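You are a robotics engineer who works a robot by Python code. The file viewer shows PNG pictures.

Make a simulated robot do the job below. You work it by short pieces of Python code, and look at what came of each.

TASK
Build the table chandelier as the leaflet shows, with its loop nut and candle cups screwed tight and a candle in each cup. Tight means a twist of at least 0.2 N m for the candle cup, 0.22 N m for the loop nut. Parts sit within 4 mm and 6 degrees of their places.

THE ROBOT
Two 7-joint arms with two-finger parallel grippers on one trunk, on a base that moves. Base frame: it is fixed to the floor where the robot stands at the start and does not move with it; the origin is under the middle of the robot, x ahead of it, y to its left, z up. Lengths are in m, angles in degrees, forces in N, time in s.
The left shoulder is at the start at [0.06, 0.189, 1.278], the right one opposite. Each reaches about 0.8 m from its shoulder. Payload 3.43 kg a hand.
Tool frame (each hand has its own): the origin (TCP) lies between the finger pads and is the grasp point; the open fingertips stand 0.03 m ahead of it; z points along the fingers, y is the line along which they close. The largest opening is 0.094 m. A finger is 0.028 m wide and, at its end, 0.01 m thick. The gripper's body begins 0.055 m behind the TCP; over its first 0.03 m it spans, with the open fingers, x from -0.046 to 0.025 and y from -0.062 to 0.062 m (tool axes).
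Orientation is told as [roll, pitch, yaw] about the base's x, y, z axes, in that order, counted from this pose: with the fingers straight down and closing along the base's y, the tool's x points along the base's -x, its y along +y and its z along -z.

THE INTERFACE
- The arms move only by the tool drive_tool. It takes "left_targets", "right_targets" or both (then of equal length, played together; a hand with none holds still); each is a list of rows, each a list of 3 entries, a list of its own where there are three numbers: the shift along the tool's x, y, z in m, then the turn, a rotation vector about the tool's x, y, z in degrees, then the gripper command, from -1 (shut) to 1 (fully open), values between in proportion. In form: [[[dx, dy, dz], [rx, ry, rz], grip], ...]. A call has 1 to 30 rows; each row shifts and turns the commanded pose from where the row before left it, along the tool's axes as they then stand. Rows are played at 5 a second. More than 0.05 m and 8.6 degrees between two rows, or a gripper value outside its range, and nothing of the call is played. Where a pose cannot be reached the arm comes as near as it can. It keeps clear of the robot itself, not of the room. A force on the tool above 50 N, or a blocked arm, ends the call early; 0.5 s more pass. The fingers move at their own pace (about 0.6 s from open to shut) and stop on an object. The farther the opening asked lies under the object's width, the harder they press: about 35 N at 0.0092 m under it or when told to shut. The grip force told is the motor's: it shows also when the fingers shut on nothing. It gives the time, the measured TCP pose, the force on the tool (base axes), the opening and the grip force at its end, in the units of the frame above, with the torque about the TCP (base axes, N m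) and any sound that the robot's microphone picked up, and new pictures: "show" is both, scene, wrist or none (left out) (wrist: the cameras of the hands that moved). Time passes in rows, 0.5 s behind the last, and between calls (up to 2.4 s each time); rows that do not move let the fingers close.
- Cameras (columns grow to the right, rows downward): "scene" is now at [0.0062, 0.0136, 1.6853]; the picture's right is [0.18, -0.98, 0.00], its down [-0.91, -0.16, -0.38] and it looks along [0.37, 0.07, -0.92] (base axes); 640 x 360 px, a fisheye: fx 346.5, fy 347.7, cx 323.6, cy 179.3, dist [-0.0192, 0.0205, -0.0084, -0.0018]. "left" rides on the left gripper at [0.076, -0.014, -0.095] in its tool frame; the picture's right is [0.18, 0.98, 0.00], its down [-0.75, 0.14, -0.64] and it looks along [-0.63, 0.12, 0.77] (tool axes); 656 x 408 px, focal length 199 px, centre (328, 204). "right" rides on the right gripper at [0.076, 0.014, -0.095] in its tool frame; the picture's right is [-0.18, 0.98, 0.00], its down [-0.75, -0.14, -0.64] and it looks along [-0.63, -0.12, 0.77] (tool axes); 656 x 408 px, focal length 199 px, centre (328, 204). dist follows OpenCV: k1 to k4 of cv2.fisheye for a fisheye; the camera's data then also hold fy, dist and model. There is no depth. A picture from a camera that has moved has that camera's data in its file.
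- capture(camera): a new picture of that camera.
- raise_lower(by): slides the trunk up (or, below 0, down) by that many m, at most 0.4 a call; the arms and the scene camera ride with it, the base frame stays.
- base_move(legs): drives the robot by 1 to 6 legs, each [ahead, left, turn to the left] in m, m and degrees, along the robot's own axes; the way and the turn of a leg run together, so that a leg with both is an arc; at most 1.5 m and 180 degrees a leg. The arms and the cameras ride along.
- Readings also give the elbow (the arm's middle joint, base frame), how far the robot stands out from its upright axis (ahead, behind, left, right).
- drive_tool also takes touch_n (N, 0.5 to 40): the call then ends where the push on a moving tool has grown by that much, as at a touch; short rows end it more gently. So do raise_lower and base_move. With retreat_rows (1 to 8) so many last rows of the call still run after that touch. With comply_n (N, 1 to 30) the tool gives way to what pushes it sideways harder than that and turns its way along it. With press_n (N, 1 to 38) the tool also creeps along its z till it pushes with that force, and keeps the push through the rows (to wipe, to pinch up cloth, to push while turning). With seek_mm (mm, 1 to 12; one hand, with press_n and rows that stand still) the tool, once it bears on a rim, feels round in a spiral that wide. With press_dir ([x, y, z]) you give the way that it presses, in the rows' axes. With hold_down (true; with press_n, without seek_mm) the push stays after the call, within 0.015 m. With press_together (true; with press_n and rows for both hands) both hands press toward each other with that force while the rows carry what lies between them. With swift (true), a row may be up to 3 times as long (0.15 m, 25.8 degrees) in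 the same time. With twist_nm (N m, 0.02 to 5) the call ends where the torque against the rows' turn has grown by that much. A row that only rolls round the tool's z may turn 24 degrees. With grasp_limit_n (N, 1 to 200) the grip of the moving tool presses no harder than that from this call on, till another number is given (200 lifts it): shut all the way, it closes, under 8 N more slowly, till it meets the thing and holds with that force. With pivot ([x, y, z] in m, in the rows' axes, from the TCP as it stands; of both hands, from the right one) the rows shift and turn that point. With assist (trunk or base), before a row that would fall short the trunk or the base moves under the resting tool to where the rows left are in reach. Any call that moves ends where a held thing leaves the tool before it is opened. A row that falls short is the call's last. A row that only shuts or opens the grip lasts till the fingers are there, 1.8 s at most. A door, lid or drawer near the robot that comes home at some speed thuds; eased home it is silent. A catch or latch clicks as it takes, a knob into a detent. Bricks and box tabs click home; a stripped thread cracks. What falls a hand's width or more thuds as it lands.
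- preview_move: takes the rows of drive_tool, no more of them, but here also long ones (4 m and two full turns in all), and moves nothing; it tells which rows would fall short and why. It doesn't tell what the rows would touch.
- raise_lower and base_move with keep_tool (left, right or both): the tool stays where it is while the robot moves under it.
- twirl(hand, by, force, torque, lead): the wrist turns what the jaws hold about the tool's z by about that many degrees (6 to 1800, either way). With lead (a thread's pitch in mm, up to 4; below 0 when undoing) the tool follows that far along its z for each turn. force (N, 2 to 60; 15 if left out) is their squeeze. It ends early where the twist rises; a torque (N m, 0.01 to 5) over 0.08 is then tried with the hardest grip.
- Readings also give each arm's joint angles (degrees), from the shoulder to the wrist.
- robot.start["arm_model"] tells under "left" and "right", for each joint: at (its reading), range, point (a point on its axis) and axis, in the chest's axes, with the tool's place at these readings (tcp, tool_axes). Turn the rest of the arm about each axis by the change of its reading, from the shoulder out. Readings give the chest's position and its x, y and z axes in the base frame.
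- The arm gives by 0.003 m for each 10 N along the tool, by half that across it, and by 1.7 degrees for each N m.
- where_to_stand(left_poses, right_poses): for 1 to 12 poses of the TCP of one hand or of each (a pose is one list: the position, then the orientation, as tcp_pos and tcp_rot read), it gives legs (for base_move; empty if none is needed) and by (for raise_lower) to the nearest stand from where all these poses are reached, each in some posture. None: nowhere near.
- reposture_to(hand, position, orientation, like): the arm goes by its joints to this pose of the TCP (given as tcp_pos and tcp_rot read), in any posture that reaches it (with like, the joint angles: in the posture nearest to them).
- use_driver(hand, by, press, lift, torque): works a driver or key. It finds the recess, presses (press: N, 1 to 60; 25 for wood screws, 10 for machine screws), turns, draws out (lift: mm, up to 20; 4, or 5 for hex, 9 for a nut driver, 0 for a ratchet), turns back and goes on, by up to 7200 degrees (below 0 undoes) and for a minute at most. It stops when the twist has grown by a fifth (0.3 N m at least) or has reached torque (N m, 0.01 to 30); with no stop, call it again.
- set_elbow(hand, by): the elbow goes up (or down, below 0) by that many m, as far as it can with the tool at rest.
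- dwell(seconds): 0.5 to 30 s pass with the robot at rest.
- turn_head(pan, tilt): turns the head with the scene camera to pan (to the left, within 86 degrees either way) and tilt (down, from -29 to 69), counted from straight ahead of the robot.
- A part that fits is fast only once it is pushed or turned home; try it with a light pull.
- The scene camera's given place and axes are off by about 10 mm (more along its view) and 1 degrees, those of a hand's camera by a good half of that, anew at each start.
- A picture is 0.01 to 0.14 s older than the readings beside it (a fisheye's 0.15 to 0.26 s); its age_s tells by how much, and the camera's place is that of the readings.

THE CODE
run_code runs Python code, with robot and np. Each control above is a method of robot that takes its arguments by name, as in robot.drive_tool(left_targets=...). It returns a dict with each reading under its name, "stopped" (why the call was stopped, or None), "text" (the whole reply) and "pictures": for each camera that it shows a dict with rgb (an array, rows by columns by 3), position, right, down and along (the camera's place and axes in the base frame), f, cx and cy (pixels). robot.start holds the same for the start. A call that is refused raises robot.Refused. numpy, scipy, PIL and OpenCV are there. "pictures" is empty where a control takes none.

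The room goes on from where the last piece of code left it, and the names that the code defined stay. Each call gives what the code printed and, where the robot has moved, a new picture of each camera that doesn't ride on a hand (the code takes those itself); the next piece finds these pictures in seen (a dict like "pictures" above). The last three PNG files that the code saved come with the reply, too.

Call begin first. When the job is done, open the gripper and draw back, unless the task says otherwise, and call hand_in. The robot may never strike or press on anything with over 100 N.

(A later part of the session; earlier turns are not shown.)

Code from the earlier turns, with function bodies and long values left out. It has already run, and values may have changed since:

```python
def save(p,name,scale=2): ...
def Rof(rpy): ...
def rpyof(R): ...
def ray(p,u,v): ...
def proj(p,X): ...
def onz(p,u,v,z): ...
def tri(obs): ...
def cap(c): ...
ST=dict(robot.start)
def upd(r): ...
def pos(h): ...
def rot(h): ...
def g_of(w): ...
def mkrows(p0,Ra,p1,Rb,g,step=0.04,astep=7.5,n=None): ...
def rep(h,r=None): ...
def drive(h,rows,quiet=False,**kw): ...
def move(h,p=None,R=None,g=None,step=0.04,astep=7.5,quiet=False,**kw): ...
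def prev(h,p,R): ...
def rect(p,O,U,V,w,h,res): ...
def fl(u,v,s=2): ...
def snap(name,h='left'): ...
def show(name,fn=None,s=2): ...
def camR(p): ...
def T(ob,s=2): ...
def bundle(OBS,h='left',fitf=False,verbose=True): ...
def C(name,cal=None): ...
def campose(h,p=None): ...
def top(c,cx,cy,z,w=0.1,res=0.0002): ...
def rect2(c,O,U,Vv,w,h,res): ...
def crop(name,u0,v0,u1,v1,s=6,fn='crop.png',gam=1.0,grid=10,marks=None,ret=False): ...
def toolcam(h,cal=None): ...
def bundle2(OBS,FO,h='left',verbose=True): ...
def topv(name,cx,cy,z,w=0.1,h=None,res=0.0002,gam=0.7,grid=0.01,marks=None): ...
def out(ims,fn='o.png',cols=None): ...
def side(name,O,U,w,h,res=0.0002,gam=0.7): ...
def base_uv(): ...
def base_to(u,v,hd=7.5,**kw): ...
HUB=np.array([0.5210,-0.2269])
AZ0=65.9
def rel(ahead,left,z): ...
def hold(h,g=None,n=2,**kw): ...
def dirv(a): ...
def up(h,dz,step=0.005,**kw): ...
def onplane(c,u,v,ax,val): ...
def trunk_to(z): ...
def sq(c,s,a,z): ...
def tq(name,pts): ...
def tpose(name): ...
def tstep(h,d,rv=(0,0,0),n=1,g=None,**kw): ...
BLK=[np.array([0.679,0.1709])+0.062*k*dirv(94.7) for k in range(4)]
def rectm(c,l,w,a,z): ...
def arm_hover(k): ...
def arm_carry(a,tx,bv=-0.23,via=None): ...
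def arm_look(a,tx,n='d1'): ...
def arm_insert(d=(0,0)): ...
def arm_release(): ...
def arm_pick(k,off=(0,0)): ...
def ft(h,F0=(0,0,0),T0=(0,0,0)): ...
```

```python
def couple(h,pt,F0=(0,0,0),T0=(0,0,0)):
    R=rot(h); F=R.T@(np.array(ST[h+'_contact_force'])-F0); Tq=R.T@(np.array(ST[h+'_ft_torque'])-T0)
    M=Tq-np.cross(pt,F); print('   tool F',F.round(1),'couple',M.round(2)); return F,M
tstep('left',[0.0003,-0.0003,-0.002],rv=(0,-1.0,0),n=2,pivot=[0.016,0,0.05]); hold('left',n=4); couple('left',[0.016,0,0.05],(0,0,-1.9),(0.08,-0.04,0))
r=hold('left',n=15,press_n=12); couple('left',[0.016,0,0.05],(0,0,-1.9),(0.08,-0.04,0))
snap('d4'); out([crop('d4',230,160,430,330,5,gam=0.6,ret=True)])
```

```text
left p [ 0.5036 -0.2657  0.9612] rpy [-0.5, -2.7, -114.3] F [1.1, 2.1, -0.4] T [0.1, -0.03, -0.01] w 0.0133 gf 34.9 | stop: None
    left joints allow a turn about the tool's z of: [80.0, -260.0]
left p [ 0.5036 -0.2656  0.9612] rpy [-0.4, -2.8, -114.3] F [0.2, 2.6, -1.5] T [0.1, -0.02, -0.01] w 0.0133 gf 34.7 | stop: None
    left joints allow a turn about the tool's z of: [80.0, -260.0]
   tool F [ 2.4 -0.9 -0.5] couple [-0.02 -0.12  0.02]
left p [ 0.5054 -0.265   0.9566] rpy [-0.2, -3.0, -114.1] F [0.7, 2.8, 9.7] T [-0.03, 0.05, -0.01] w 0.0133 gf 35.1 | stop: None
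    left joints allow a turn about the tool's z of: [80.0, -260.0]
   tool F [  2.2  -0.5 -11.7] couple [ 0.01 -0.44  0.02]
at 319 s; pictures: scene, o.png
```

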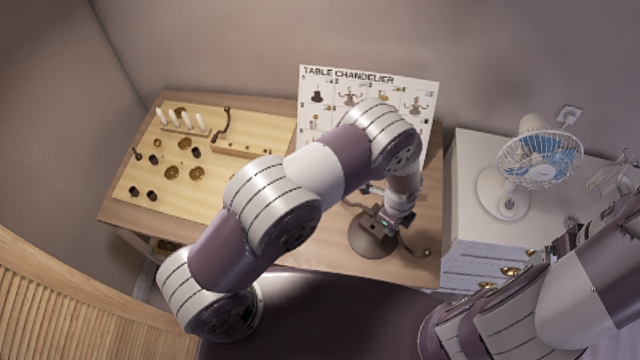

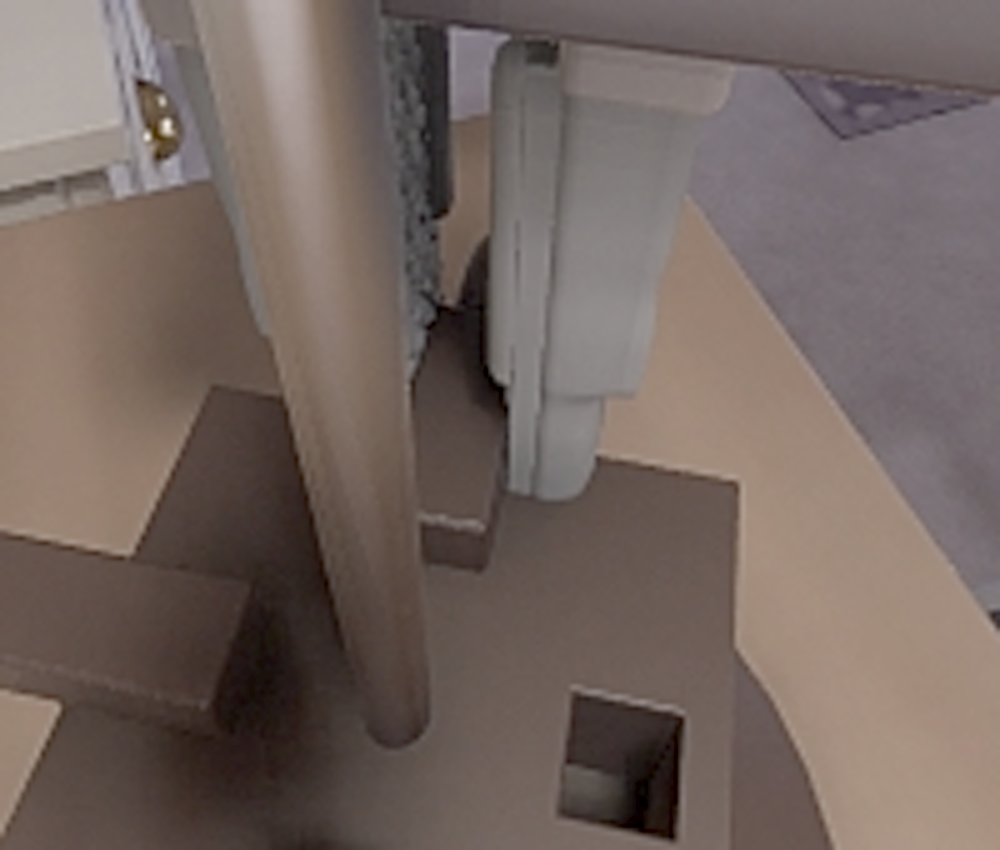

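```python
tstep('left',[0.0005,0,-0.002],rv=(0,-0.6,0),n=2,pivot=[0.016,0,0.05]); hold('left',n=3); couple('left',[0.016,0,0.05],(0,0,-1.9),(0.08,-0.04,0))
r=hold('left',n=10,press_n=12); couple('left',[0.016,0,0.05],(0,0,-1.9),(0.08,-0.04,0))
up('left',0.003)
arm_release()
snap('d5')
arm_hover(3)
```

```text
left p [ 0.5056 -0.2648  0.9566] rpy [-0.3, -3.2, -114.2] F [-1.8, 0.5, 5.2] T [0.4, -0.39, 0.03] w 0.0133 gf 35.3 | stop: None
    left joints allow a turn about the tool's z of: [80.0, -260.0]
left p [ 0.5055 -0.2648  0.9566] rpy [-0.3, -3.2, -114.2] F [1.0, 0.3, 4.8] T [0.06, -0.07, -0.04] w 0.0133 gf 34.9 | stop: None
    left joints allow a turn about the tool's z of: [80.0, -260.0]
   tool F [ 0.3  0.8 -6.7] couple [ 0.   -0.13  0.03]
left p [ 0.5055 -0.2648  0.9566] rpy [-0.2, -3.2, -114.1] F [-0.4, 2.3, 12.3] T [0.14, -0.09, 0.0] w 0.0133 gf 34.9 | stop: None
    left joints allow a turn about the tool's z of: [80.0, -260.0]
   tool F [  1.1  -1.4 -14.3] couple [-0.09 -0.21  0.02]
left p [ 0.5056 -0.2648  0.9567] rpy [-0.4, -3.2, -114.2] F [-0.2, -1.6, 0.8] T [0.15, -0.1, -0.01] w 0.0133 gf 35.0 | stop: None
    left joints allow a turn about the tool's z of: [80.0, -260.0]
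left p [ 0.5055 -0.2651  0.9563] rpy [-0.2, -3.0, -114.2] F [-0.1, -0.2, 3.4] T [0.03, -0.06, -0.02] w 0.0305 gf 0.1 | stop: None
    left joints allow a turn about the tool's z of: [80.0, -260.0]
left p [ 0.5032 -0.2663  1.1451] rpy [-0.4, -3.1, -114.3] F [0.1, 0.6, -0.3] T [0.0, 0.03, 0.0] w 0.0304 gf 0.0 | stop: None
    left joints allow a turn about the tool's z of: [80.0, -250.0]
left p [0.5165 0.0435 1.1467] rpy [-0.3, 0.2, 5.2] F [-0.1, -0.3, 0.7] T [0.01, -0.02, 0.04] w 0.0344 gf 0.0 | stop: None
    left joints allow a turn about the tool's z of: [160.0, -170.0]
base [0.1006 0.0496 7.5   ] None chest z 1.3272
left p [0.6721 0.3576 0.9251] rpy [0.3, -0.1, 4.9] F [0.0, 0.1, 0.0] T [0.02, -0.01, -0.01] w 0.0344 gf 0.0 | stop: None
    left joints allow a turn about the tool's z of: [160.0, -170.0]
at 340 s; pictures: scene, o.png
```

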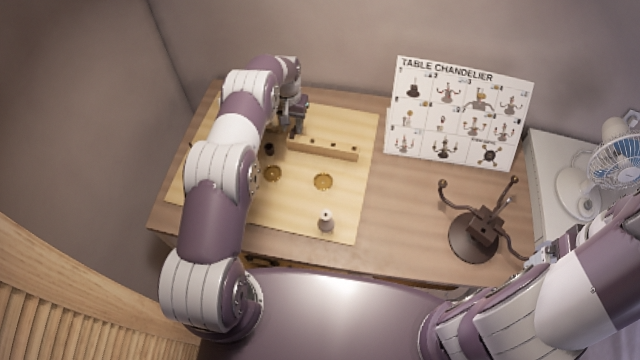

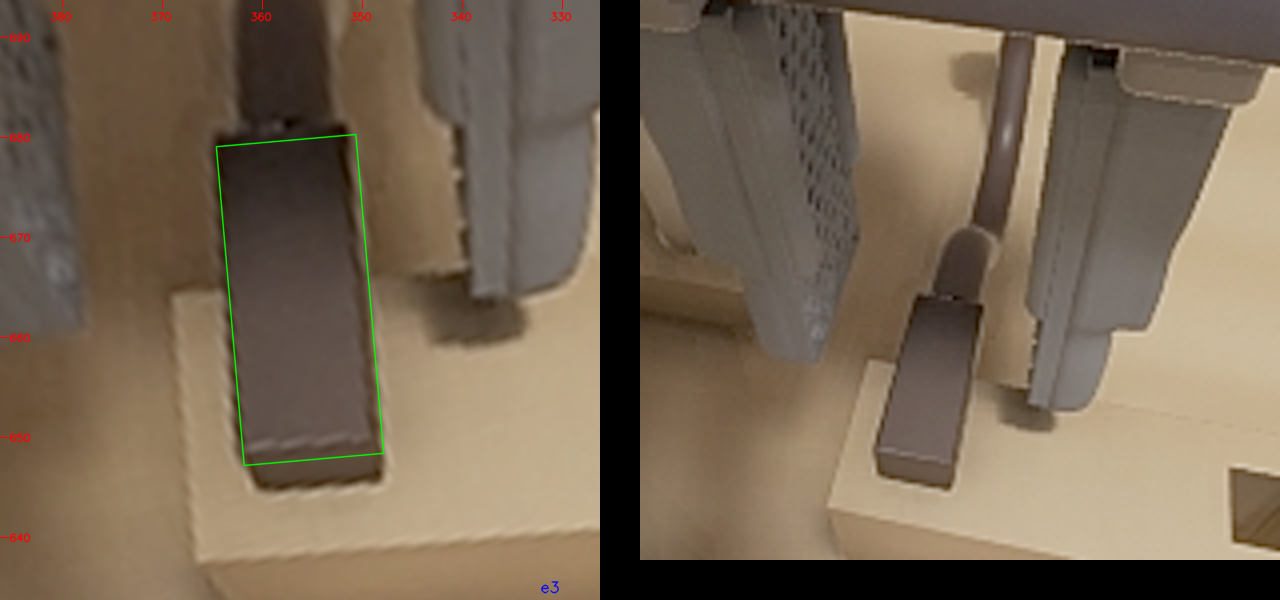

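```python
k=3; g=BLK[k]+0.0073*dirv(5)+[0.001,0.0003]
move('left',np.r_[g,0.912],[0,1.3,5],step=0.008,quiet=True)
r=tstep('left',[0,0,0.012],n=8,touch_n=3)
up('left',0.0012)
hold('left',-1,4); snap('gr%d'%k)
tstep('left',[0,0,-0.002],rv=(0,-1.3,0),n=2,pivot=[0.016,0,0.046]); couple('left',[0.016,0,0.046])
for i in range(4):
    r=up('left',0.010,0.003,touch_n=8)
    if r['stopped']: break
else:
    up('left',0.04,0.02); snap('held%d'%k)
    n='held%d'%k
    out([crop(n,280,190,380,310,7,gam=0.6,ret=True,marks=[tq(n,sq(np.array([0.016,0]),0.012,0,0.0605)),tq(n,rectm(np.array([0.007,0]),0.032,0.014,0,0.0215))]),crop('gr%d'%k,280,190,380,310,7,gam=0.6,ret=True)])
```

```text
left p [0.672  0.3565 0.9057] rpy [-0.3, 1.2, 5.1] F [0.0, -0.5, -0.1] T [0.0, -0.02, -0.01] w 0.0344 gf 0.2 | stop: stopped in row 6 (left hand): the force on the tool changed by as much as was asked; the commanded pose now lies on the row's line, as far along as the tool got
    left joints allow a turn about the tool's z of: [160.0, -170.0] / stopped in row 6 (left hand): the force on the tool changed by as much as was asked; the commanded pose now lies on the row's line, as far along as the tool got
left p [0.6726 0.3578 0.905 ] rpy [-0.3, 1.2, 5.1] F [0.2, -0.5, -0.3] T [0.0, 0.01, -0.01] w 0.0344 gf 0.0 | stop: None
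    left joints allow a turn about the tool's z of: [160.0, -170.0]
left p [0.6723 0.358  0.9048] rpy [-0.3, 1.3, 5.1] F [0.5, -0.2, -0.2] T [-0.04, 0.07, -0.04] w 0.0136 gf 34.9 | stop: None
    left joints allow a turn about the tool's z of: [160.0, -170.0]
left p [0.6706 0.3584 0.9089] rpy [-0.2, 0.2, 5.1] F [1.0, -0.7, -1.8] T [-0.02, 0.08, -0.04] w 0.0136 gf 34.8 | stop: None
    left joints allow a turn about the tool's z of: [160.0, -170.0]
   tool F [-0.9 -0.8  1.8] couple [-0.02  0.15  0.05]
left p [0.6708 0.3581 0.9194] rpy [-0.2, 0.2, 5.1] F [1.6, -0.9, -2.6] T [-0.04, 0.06, -0.02] w 0.0135 gf 34.7 | stop: None
    left joints allow a turn about the tool's z of: [160.0, -170.0]
left p [0.6706 0.3568 0.9277] rpy [-0.1, 0.2, 5.1] F [0.2, 0.2, -1.6] T [-0.02, 0.05, -0.02] w 0.0135 gf 35.2 | stop: None
    left joints allow a turn about the tool's z of: [160.0, -170.0]
left p [0.6703 0.3579 0.9391] rpy [-0.1, 0.2, 5.1] F [0.1, 1.0, -2.0] T [-0.02, 0.12, -0.04] w 0.0135 gf 34.9 | stop: None
    left joints allow a turn about the tool's z of: [160.0, -170.0]
left p [0.6705 0.3584 0.9502] rpy [-0.1, -0.1, 5.0] F [0.0, -0.4, -2.4] T [-0.01, 0.13, -0.04] w 0.0135 gf 35.4 | stop: None
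    left joints allow a turn about the tool's z of: [160.0, -170.0]
left p [0.67   0.3568 0.9897] rpy [-0.1, 0.0, 5.0] F [0.5, -1.2, -2.3] T [0.0, 0.1, -0.01] w 0.0135 gf 35.0 | stop: None
    left joints allow a turn about the tool's z of: [160.0, -170.0]
at 352 s; pictures: scene, o.png
```

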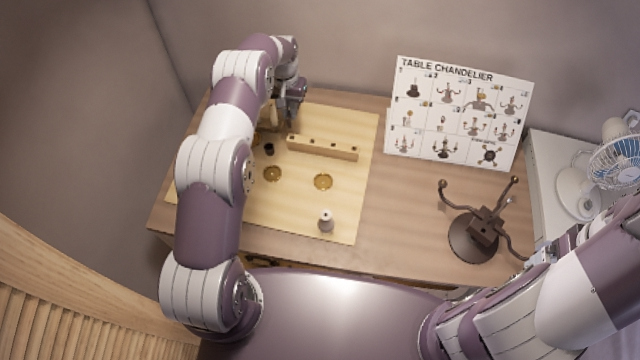

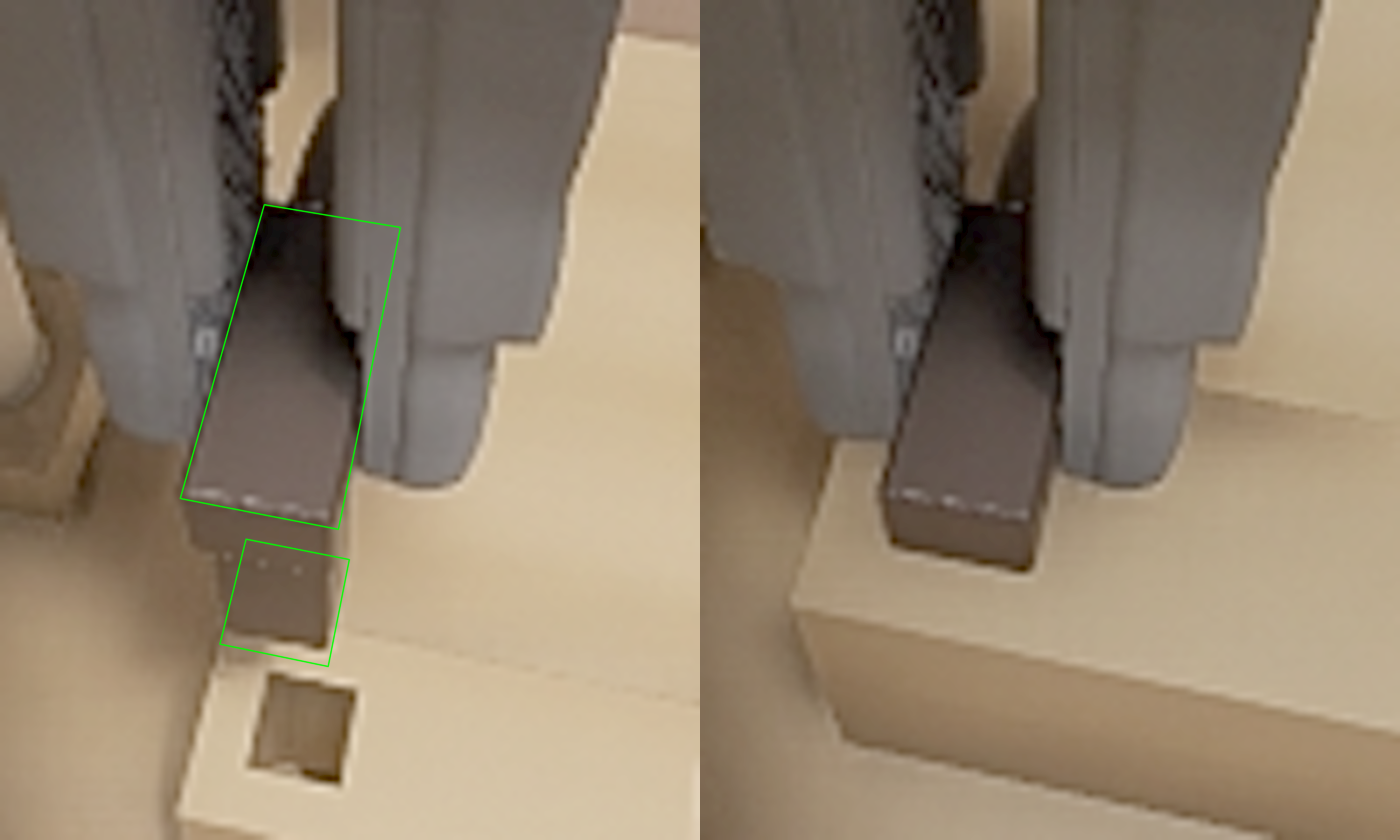

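```python
a=AZ0+90; tx=0.0146
arm_carry(a,tx,bv=-0.10,via=[([0.50,-0.02,1.165],-70),([0.48,-0.12,1.165],-150)])
print(ST['left_joint angles'])
```

```text
base [ 0.1007 -0.1019  7.1   ] None chest z 1.3303
left p [ 0.4988 -0.0173  1.1669] rpy [0.0, 0.0, -70.0] F [-0.1, -0.1, -1.5] T [0.11, 0.02, 0.02] w 0.0135 gf 34.9 | stop: None
    left joints allow a turn about the tool's z of: [120.0, -220.0]
left p [ 0.4787 -0.1187  1.1628] rpy [0.2, 0.2, -149.8] F [0.5, 0.0, -2.4] T [0.06, -0.09, 0.0] w 0.0135 gf 34.7 | stop: None
    left joints allow a turn about the tool's z of: [50.0, -280.0]
left p [ 0.4546 -0.1952  1.1603] rpy [0.2, -0.2, 156.0] F [0.3, 0.2, -0.2] T [-0.06, -0.1, -0.01] w 0.0135 gf 34.7 | stop: None
    left joints allow a turn about the tool's z of: [10.0, -330.0]
left p [ 0.4815 -0.2099  0.992 ] rpy [0.0, 0.0, 156.0] F [-0.3, 0.8, -2.9] T [-0.01, -0.1, 0.01] w 0.0135 gf 35.2 | stop: None
    left joints allow a turn about the tool's z of: [10.0, -330.0]
socket in tool [ 0.0156 -0.0004  0.0689] tx 0.0146
[-50.6, 56.2, 22.2, 72.1, 0.2, 29.4, -160.7]
at 370 s; pictures: scene, o.png
```

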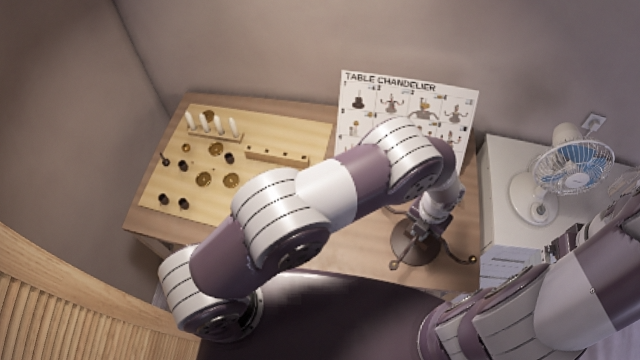

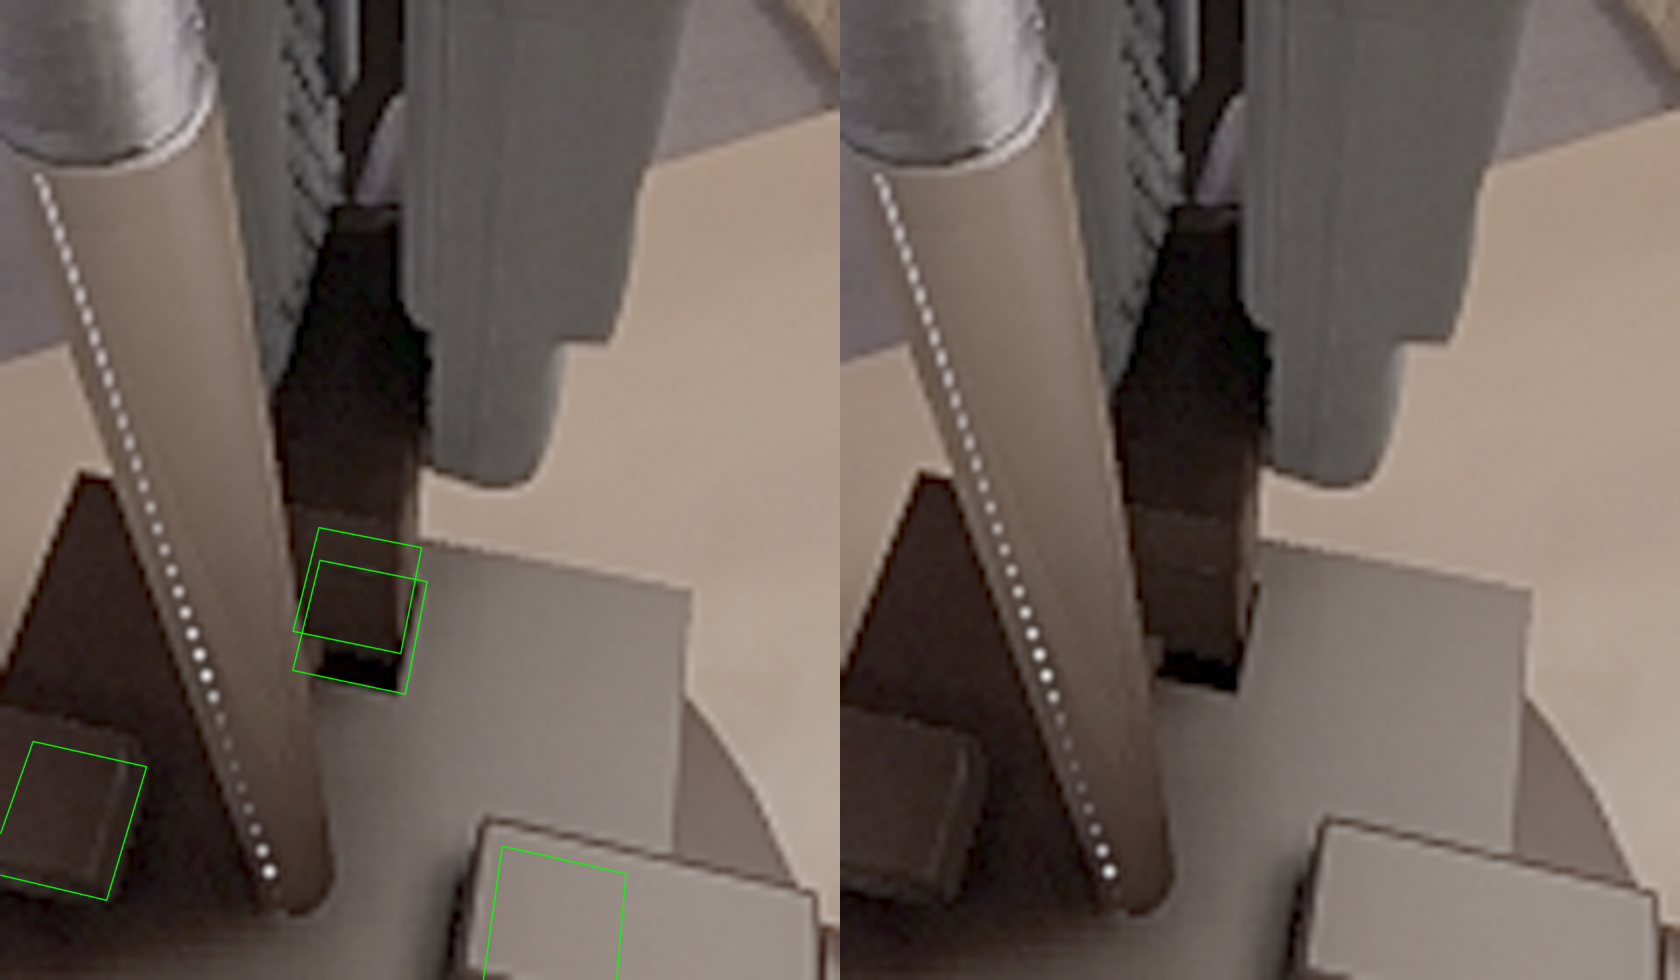

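```python
arm_insert((0.0011,0.0003))
```

```text
left p [ 0.4833 -0.2116  0.9876] rpy [0.0, 0.0, 156.0] F [0.5, -0.2, -2.0] T [-0.03, -0.1, 0.02] w 0.0135 gf 34.7 | stop: None
    left joints allow a turn about the tool's z of: [10.0, -330.0]
left p [ 0.4832 -0.2106  0.9797] rpy [0.0, 0.0, 156.0] F [-0.2, 0.6, -2.2] T [0.02, -0.12, 0.05] w 0.0135 gf 35.1 | stop: None
    left joints allow a turn about the tool's z of: [10.0, -330.0]
left p [ 0.4837 -0.2112  0.956 ] rpy [-0.9, 0.1, 155.6] F [0.5, 5.1, 1.5] T [0.12, -0.13, 0.09] w 0.0135 gf 35.1 | stop: stopped in row 3 (left hand): it sank and bears again, or is held from two sides; the commanded pose is now the measured one
    left joints allow a turn about the tool's z of: [10.0, -330.0] / the left tool went since the first touch: [-0.0006, -0.0012, 0.0001] / stopped in row 3 (left hand): it sank and bears again, or is held from two sides; the commanded pose is now the measured one
at 380 s; pictures: scene, o.png
```

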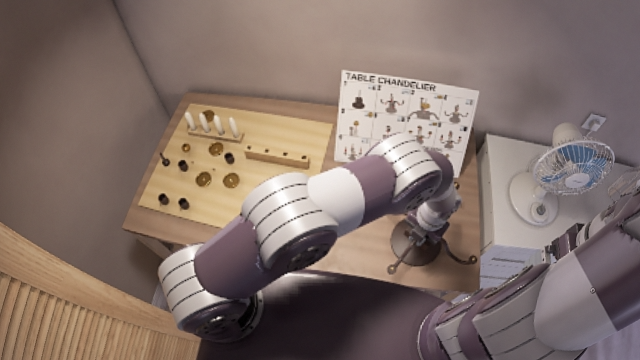

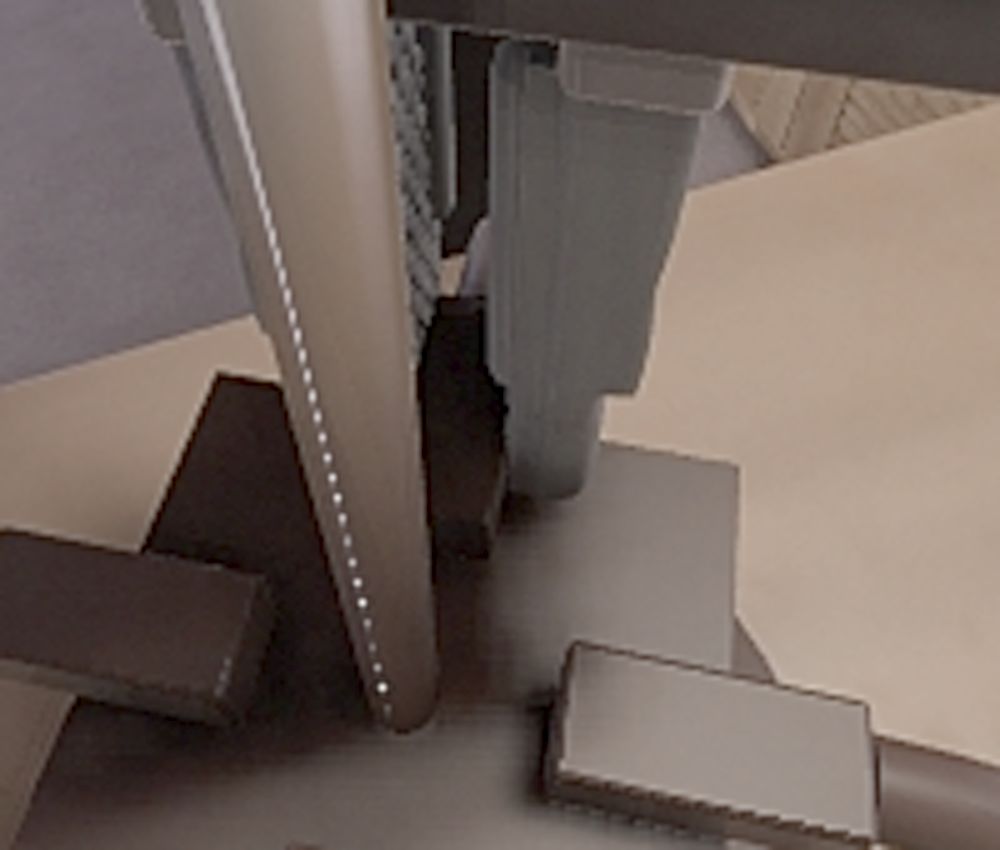

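```python
tstep('left',[0,-0.0007,-0.0005])
hold('left',g_of(0.03),3)
up('left',0.025,0.01,touch_n=6,quiet=True)
def press_block(a):
    move('left',np.r_[HUB+0.038*dirv(a),0.98],[0,0,a],g=-1,step=0.03,quiet=True); hold('left',-1,3,quiet=True)
    tstep('left',[0,0,0.02],n=8,touch_n=3,quiet=True); z0=pos('left')[2]
    hold('left',n=8,press_n=12); print(a,'touch z',z0,'pressed z',pos('left')[2])
    up('left',0.02,0.01,quiet=True); up('left',0.115,0.03,quiet=True)
press_block(AZ0+90)
for a in (AZ0-180,AZ0-90,AZ0):
    move('left',np.r_[HUB+0.042*dirv(a),1.105],[0,0,a],quiet=True)
    snap('k%d'%a)
    press_block(a)
```

```text
left p [ 0.4838 -0.2111  0.9561] rpy [-0.7, -0.1, 155.5] F [-1.7, 1.1, -3.0] T [-0.04, 0.02, 0.05] w 0.0135 gf 35.1 | stop: None
    left joints allow a turn about the tool's z of: [10.0, -330.0]
left p [ 0.4849 -0.2124  0.9577] rpy [-0.7, -0.2, 155.5] F [-0.8, 0.2, -0.1] T [0.0, -0.02, -0.02] w 0.0304 gf 0.1 | stop: None
    left joints allow a turn about the tool's z of: [10.0, -330.0]
left p [ 0.4867 -0.2108  0.9672] rpy [0.0, 0.6, 155.7] F [0.7, 1.5, 11.6] T [-0.03, -0.08, 0.03] w 0.0002 gf 24.4 | stop: None
    left joints allow a turn about the tool's z of: [10.0, -330.0]
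155.9 touch z 0.9676 pressed z 0.9672
left p [ 0.5044 -0.2611  0.9673] rpy [0.1, 0.2, -113.8] F [0.1, 2.8, 11.3] T [0.25, -0.02, 0.03] w 0.0002 gf 24.3 | stop: None
    left joints allow a turn about the tool's z of: [100.0, -240.0]
-114.1 touch z 0.9678 pressed z 0.9673
left p [ 0.5551 -0.2433  0.9669] rpy [0.3, 0.0, -24.0] F [0.0, 3.4, 12.8] T [0.1, 0.14, -0.03] w 0.0002 gf 24.4 | stop: None
    left joints allow a turn about the tool's z of: [190.0, -150.0]
-24.099999999999994 touch z 0.9673 pressed z 0.9669
left p [ 0.5357 -0.1931  0.9676] rpy [0.0, 0.5, 65.9] F [-2.8, 1.3, 11.8] T [-0.05, 0.09, -0.05] w 0.0002 gf 23.8 | stop: None
    left joints allow a turn about the tool's z of: [270.0, -70.0]
65.9 touch z 0.968 pressed z 0.9676
at 424 s; pictures: scene
```

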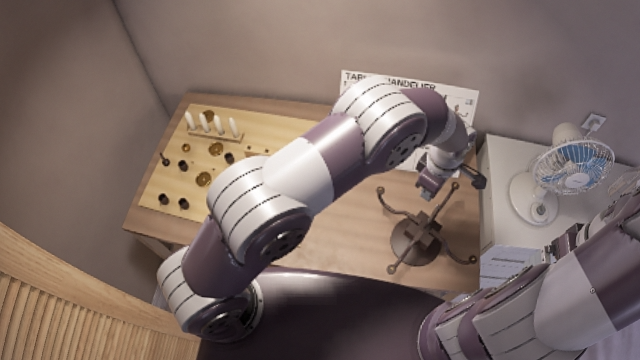

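```python
FT=0.032
move('left',rel(0.42,0.15,1.15),[0,0,10],g=1)
base_to(0.10,0.085)
trunk_to(1.24)
print(ST['stands out'])
move('left',[0.62,0.46,1.06],[0,-10,25]); snap('m1'); show('m1')
prev('left',[0.74,0.53,1.04],[0,-30,25])
```

```text
left p [0.513  0.1171 1.1497] rpy [0.0, 0.3, 9.9] F [0.1, -0.1, 0.1] T [0.01, -0.01, 0.04] w 0.0937 gf 0.1 | stop: None
    left joints allow a turn about the tool's z of: [180.0, -160.0]
base [0.0998 0.0772 7.3   ] None chest z 1.3298
[0.47, 0.246, 0.262, 0.448]
left p [0.6246 0.4609 1.0584] rpy [0.3, -9.9, 24.8] F [-0.1, -0.8, 0.2] T [-0.01, -0.03, 0.0] w 0.0937 gf 0.1 | stop: None
    left joints allow a turn about the tool's z of: [180.0, -160.0]
every row is in reach
at 433 s; pictures: scene, m1.png
```

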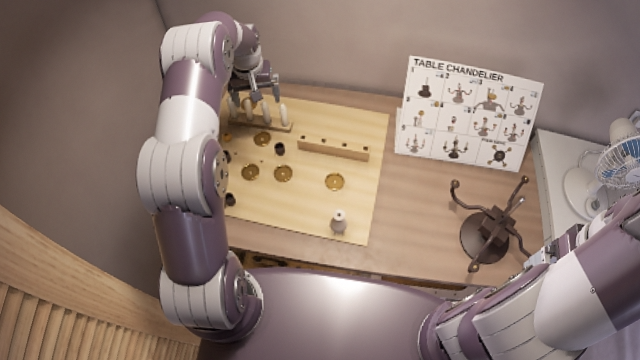

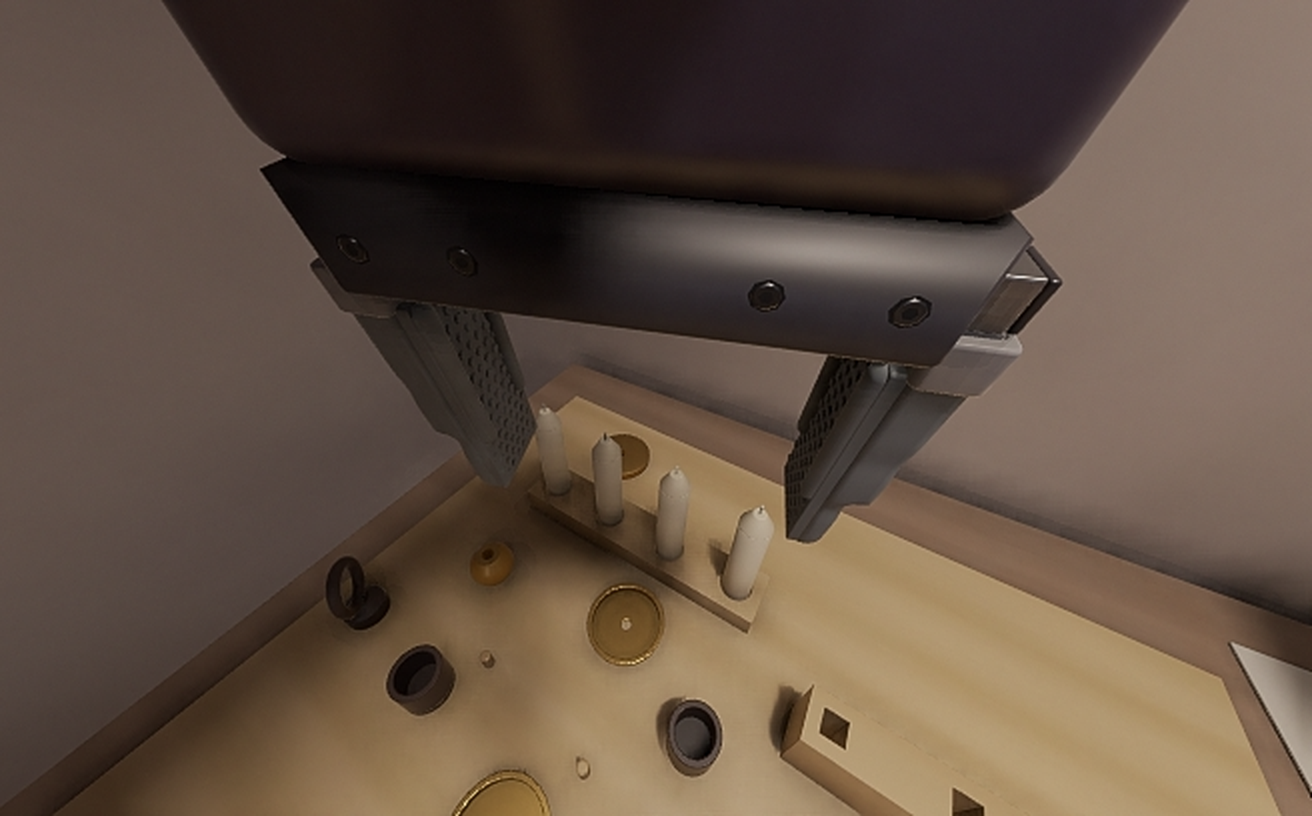

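```python
move('left',[0.76,0.53,1.05],[0,-25,25]); snap('m2'); show('m2'); print(ST['left_joint angles'])
move('left',[0.60,0.54,1.03],[0,-10,45]); snap('m3'); show('m3'); print(ST['left_joint angles'],ST['left_elbow'])
```

```text
left p [0.7578 0.5317 1.0506] rpy [-0.2, -24.6, 25.2] F [-0.1, -0.2, -0.4] T [-0.02, 0.0, 0.0] w 0.0937 gf 0.1 | stop: None
    left joints allow a turn about the tool's z of: [170.0, -160.0]
[13.2, 84.0, -5.6, 22.6, -2.1, 54.1, 5.4]
left p [0.5996 0.5393 1.0293] rpy [-0.2, -10.1, 44.9] F [0.2, -0.2, -0.4] T [-0.05, -0.02, 0.01] w 0.0937 gf 0.1 | stop: None
    left joints allow a turn about the tool's z of: [190.0, -150.0]
[19.4, 45.9, 21.9, 62.4, -4.5, 40.3, 21.3] [0.3672, 0.4109, 1.3792]
at 437 s; pictures: scene, m2.png, m3.png
```

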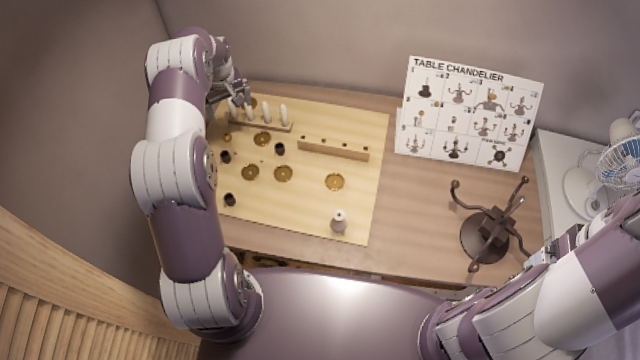

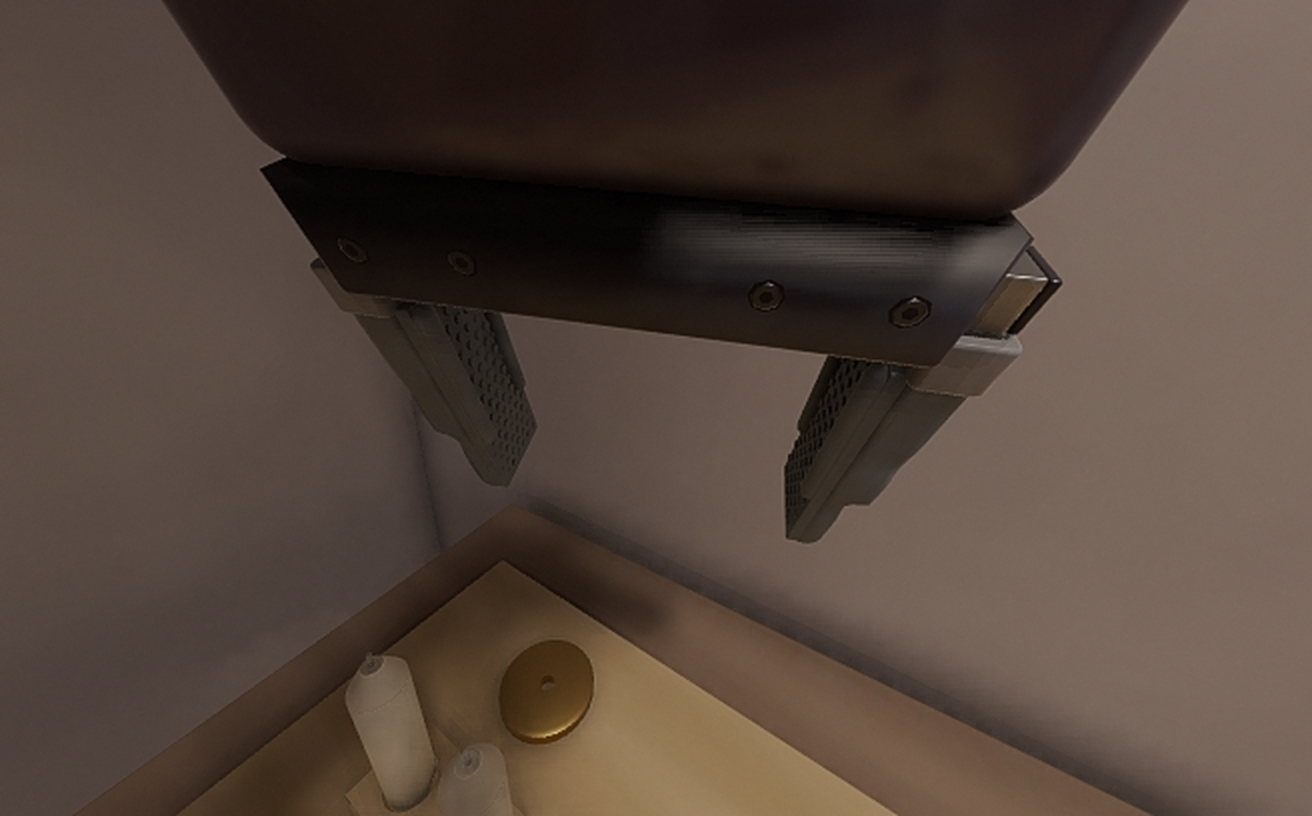

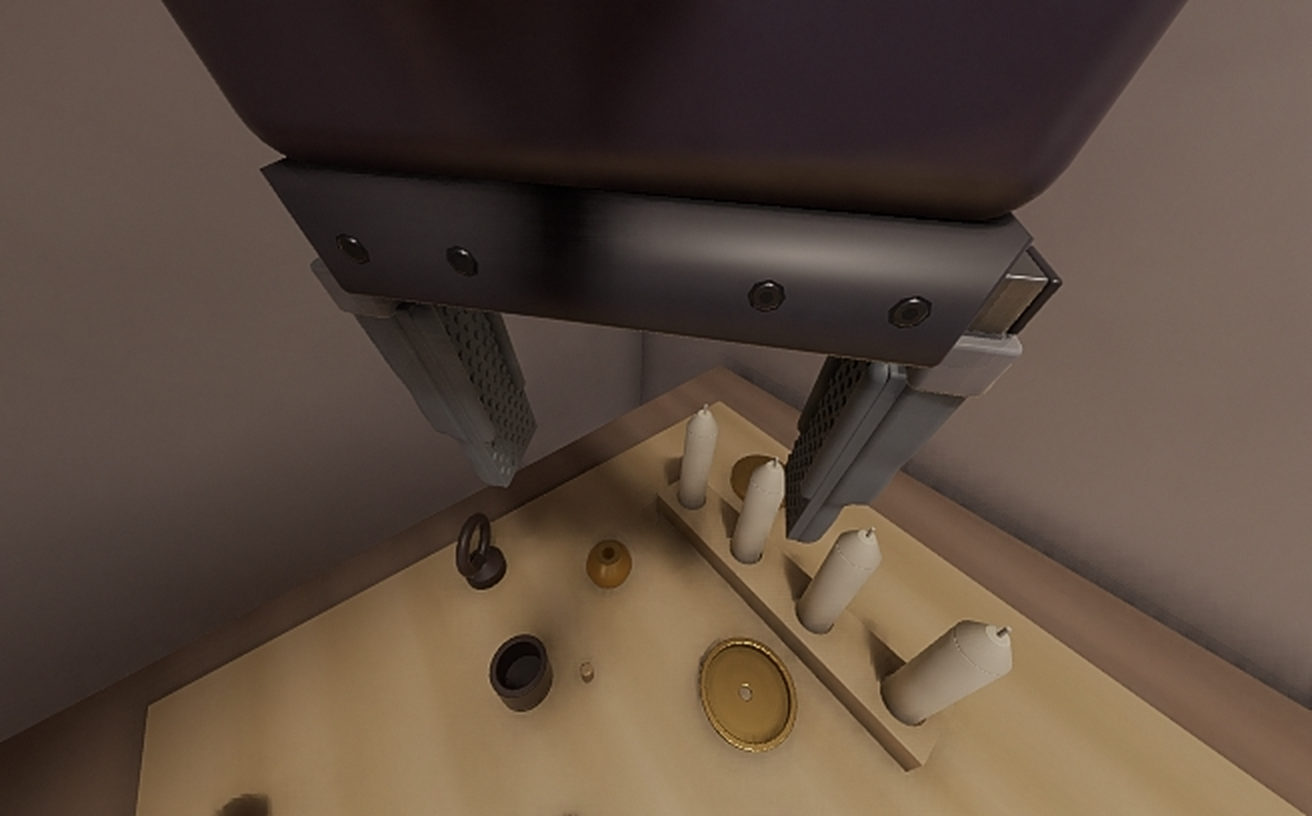

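```python
print('cap hole',T(dict(m2=(547,682),m1=(624,453))))
print('wick4',T(dict(m1=(545,405),m2=(369,655),m3=(707,405))))
print('wick3',T(dict(m1=(605,434),m2=(466,759),m3=(777,459))))
print('wick2',T(dict(m1=(677,467),m3=(873,529),a2=(33,711))))
print('wick1',T(dict(m1=(763,507),m3=(1009,630),a2=(220,577),b3=(261,716))))
print('ball',T(dict(m1=(489,554),m3=(609,551),a1=(238,477),a4=(1071,522))))
print('cup3 top',T(dict(m1=(415,676),m3=(521,664),a4=(955,448))))
print('cup4 top',T(dict(m1=(694,735),x2=(599,382),a1=(434,549),a3=(672,437))))
print('cup1,2',T(dict(a5=(399,533),a6=(957,715))),onz(C('a5'),304/2,499/2,0.862))
print('nut',T(dict(m1=(345,587),m3=(473,547),a1=(50,541),a4=(1039,420))))
print('corner', T(dict(m1=(578,397),m2=(503,560),m3=(719,401))),T(dict(m1=(578,366),m2=(517,503),m3=(722,366))))
out([topv('m2',0.765,0.58,0.838,0.1,res=0.0002),topv('m1',0.765,0.58,0.838,0.1,res=0.0002),crop('m2',230,300,320,390,6,gam=0.6,ret=True)])
```

```text
cap hole (array([0.7706, 0.5974, 0.8358]), [0.0014, 0.0014])
wick4 (array([0.6955, 0.6096, 0.9438]), [0.001, 0.0002, 0.0011])
wick3 (array([0.699 , 0.5516, 0.944 ]), [0.0002, 0.0007, 0.0008])
wick2 (array([0.7056, 0.4954, 0.9421]), [0.0001, 0.0008, 0.0009])
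wick1 (array([0.709 , 0.4369, 0.9436]), [0.0006, 0.0007, 0.0005, 0.0008])
ball (array([0.6127, 0.5991, 0.855 ]), [0.001, 0.002, 0.0009, 0.002])
cup3 top (array([0.5381, 0.5632, 0.8622]), [0.0006, 0.0025, 0.002])
cup4 top (array([0.6116, 0.4146, 0.8629]), [0.0007, 0.002, 0.0012, 0.0013])
cup1,2 (array([0.4111, 0.488 , 0.8613]), [0.0005, 0.0005]) [0.4007 0.5676 0.862 ]
nut (array([0.5373, 0.648 , 0.8641]), [0.0012, 0.0009, 0.0017, 0.0008])
corner (array([0.8201, 0.7134, 0.8223]), [0.0014, 0.0004, 0.0011]) (array([0.8845, 0.7788, 0.8097]), [0.0029, 0.0014, 0.0016])
at 437 s; pictures: o.png
```

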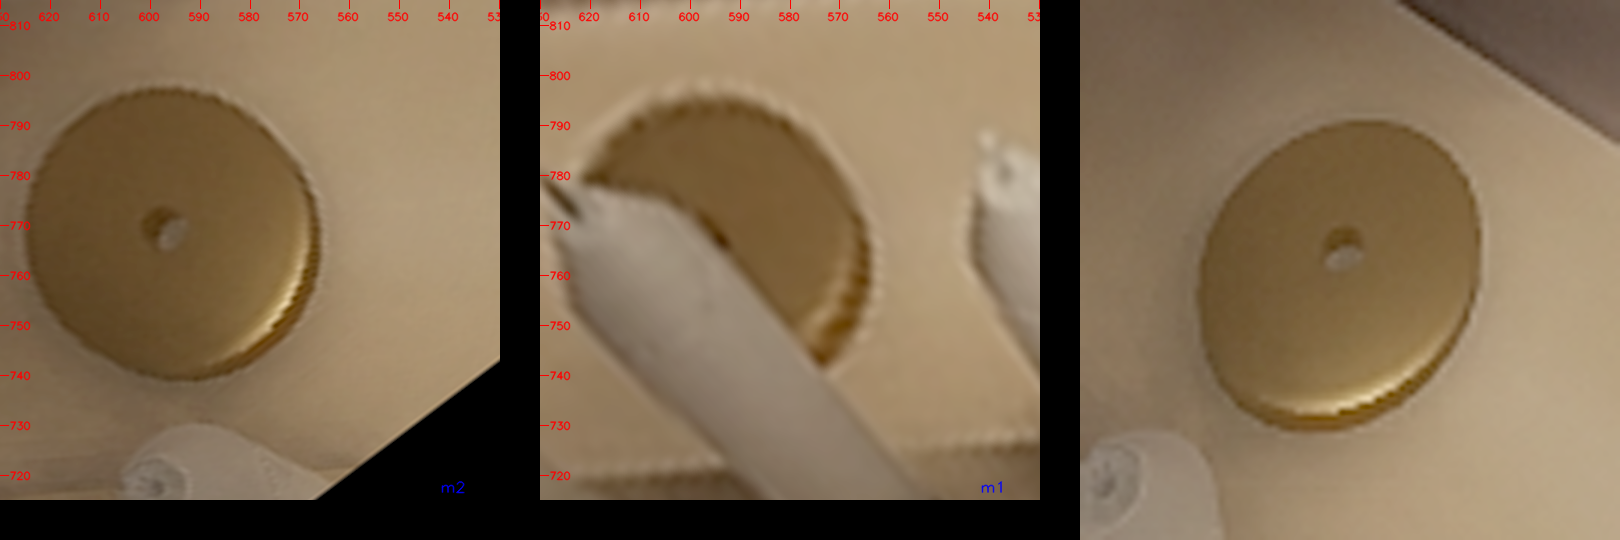

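```python
move('left',[0.55,0.42,1.10],[0,0,20],quiet=True)
trunk_to(1.36)
move('left',rel(0.30,0.22,1.22),[0,0,7.5])
move('right',rel(0.28,-0.22,1.22),[0,0,7.5])
base_to(0.0,-0.15)
print(ST['stands out'])
r=upd(robot.base_move(legs=[[0,0,90]])); print(r['stopped'],base_uv())
r=upd(robot.turn_head(pan=60,tilt=50)); S5=r['pictures']['scene']; save(S5,'scene.png',2)
```

```text
left p [0.3578 0.3457 1.2215] rpy [0.0, 0.0, 7.4] F [-0.6, -0.2, -0.2] T [0.01, -0.07, 0.02] w 0.0937 gf 0.0 | stop: None
    left joints allow a turn about the tool's z of: [160.0, -180.0]
right p [ 0.3929 -0.0942  1.2211] rpy [-0.1, 0.0, 7.6] F [0.3, -0.3, -0.1] T [0.03, 0.01, 0.03] w 0.094 gf 0.1 | stop: None
    right joints allow a turn about the tool's z of: [180.0, -160.0]
base [-0.0013 -0.1518  7.2   ] None chest z 1.3629
[0.346, 0.265, 0.277, 0.288]
None (np.float64(-0.000929489603652071), np.float64(-0.15339095817249693), 99.4)
at 451 s; pictures: scene, scene.png
```

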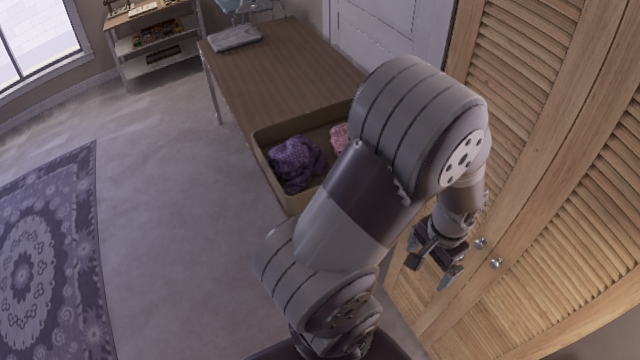

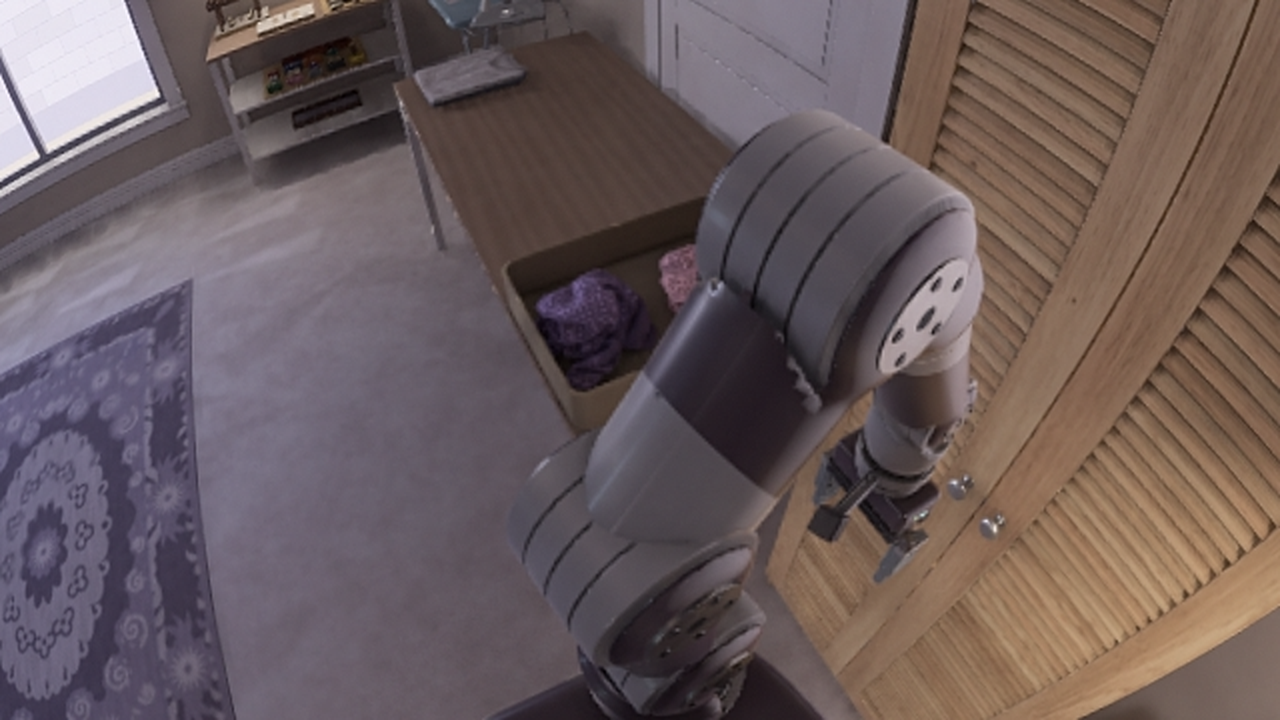

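```python
o,d=ray(C('a4'),50,68); print('chest bottom',[o+d*(x-o[0])/d[0] for x in (0.15,0.18,0.2)], 'chest z then ~1.22')
hd=base_uv()[2]
move('left',rel(0.20,0.38,1.22),[0,0,hd+45]); move('left',rel(-0.02,0.44,1.22),[0,0,hd+105])
move('right',rel(0.22,-0.38,1.22),[0,0,hd-45]); move('right',rel(0.06,-0.48,1.22),[0,0,hd-90])
print(ST['stands out'],ST['left_joint angles'],ST['right_joint angles'])
r=upd(robot.base_move(legs=[[0,0,float(97.5-hd)]])); print(base_uv())
base_to(0.09,0.05,97.5)
r=upd(robot.turn_head(pan=-50,tilt=62)); S6=r['pictures']['scene']; save(S6,'scene.png',2)
```

```text
chest bottom [array([ 0.15  , -0.0153,  1.0215]), array([0.18  , 0.003 , 1.0278]), array([0.2   , 0.0152, 1.032 ])] chest z then ~1.22
left p [-0.3924 -0.0173  1.2207] rpy [-0.2, 0.1, 144.5] F [0.3, 0.3, 1.3] T [0.02, 0.01, -0.01] w 0.0937 gf 0.0 | stop: None
    left joints allow a turn about the tool's z of: [160.0, -180.0]
left p [-0.4079 -0.246   1.2197] rpy [-0.2, 0.0, -156.1] F [0.2, -0.7, 0.5] T [0.02, -0.03, 0.03] w 0.0937 gf 0.1 | stop: None
    left joints allow a turn about the tool's z of: [160.0, -170.0]
right p [0.3596 0.1287 1.2202] rpy [0.1, 0.3, 54.6] F [0.7, 0.0, -0.3] T [0.01, 0.0, 0.0] w 0.094 gf 0.1 | stop: None
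    right joints allow a turn about the tool's z of: [170.0, -160.0]
right p [ 0.4827 -0.0167  1.2209] rpy [0.2, -0.1, 9.0] F [0.0, -0.6, -0.2] T [0.0, 0.0, 0.01] w 0.094 gf 0.0 | stop: None
    right joints allow a turn about the tool's z of: [170.0, -170.0]
[0.262, 0.264, 0.486, 0.524] [108.2, -2.4, 30.1, 123.1, 0.1, 29.0, -3.4] [90.1, 1.2, 30.2, 116.5, 0.3, 31.9, -0.1]
(np.float64(0.0009514788492641931), np.float64(-0.1559584389765408), 97.7)
base [ 0.0921  0.0505 97.8   ] None chest z 1.3598
at 465 s; pictures: scene, scene.png
```

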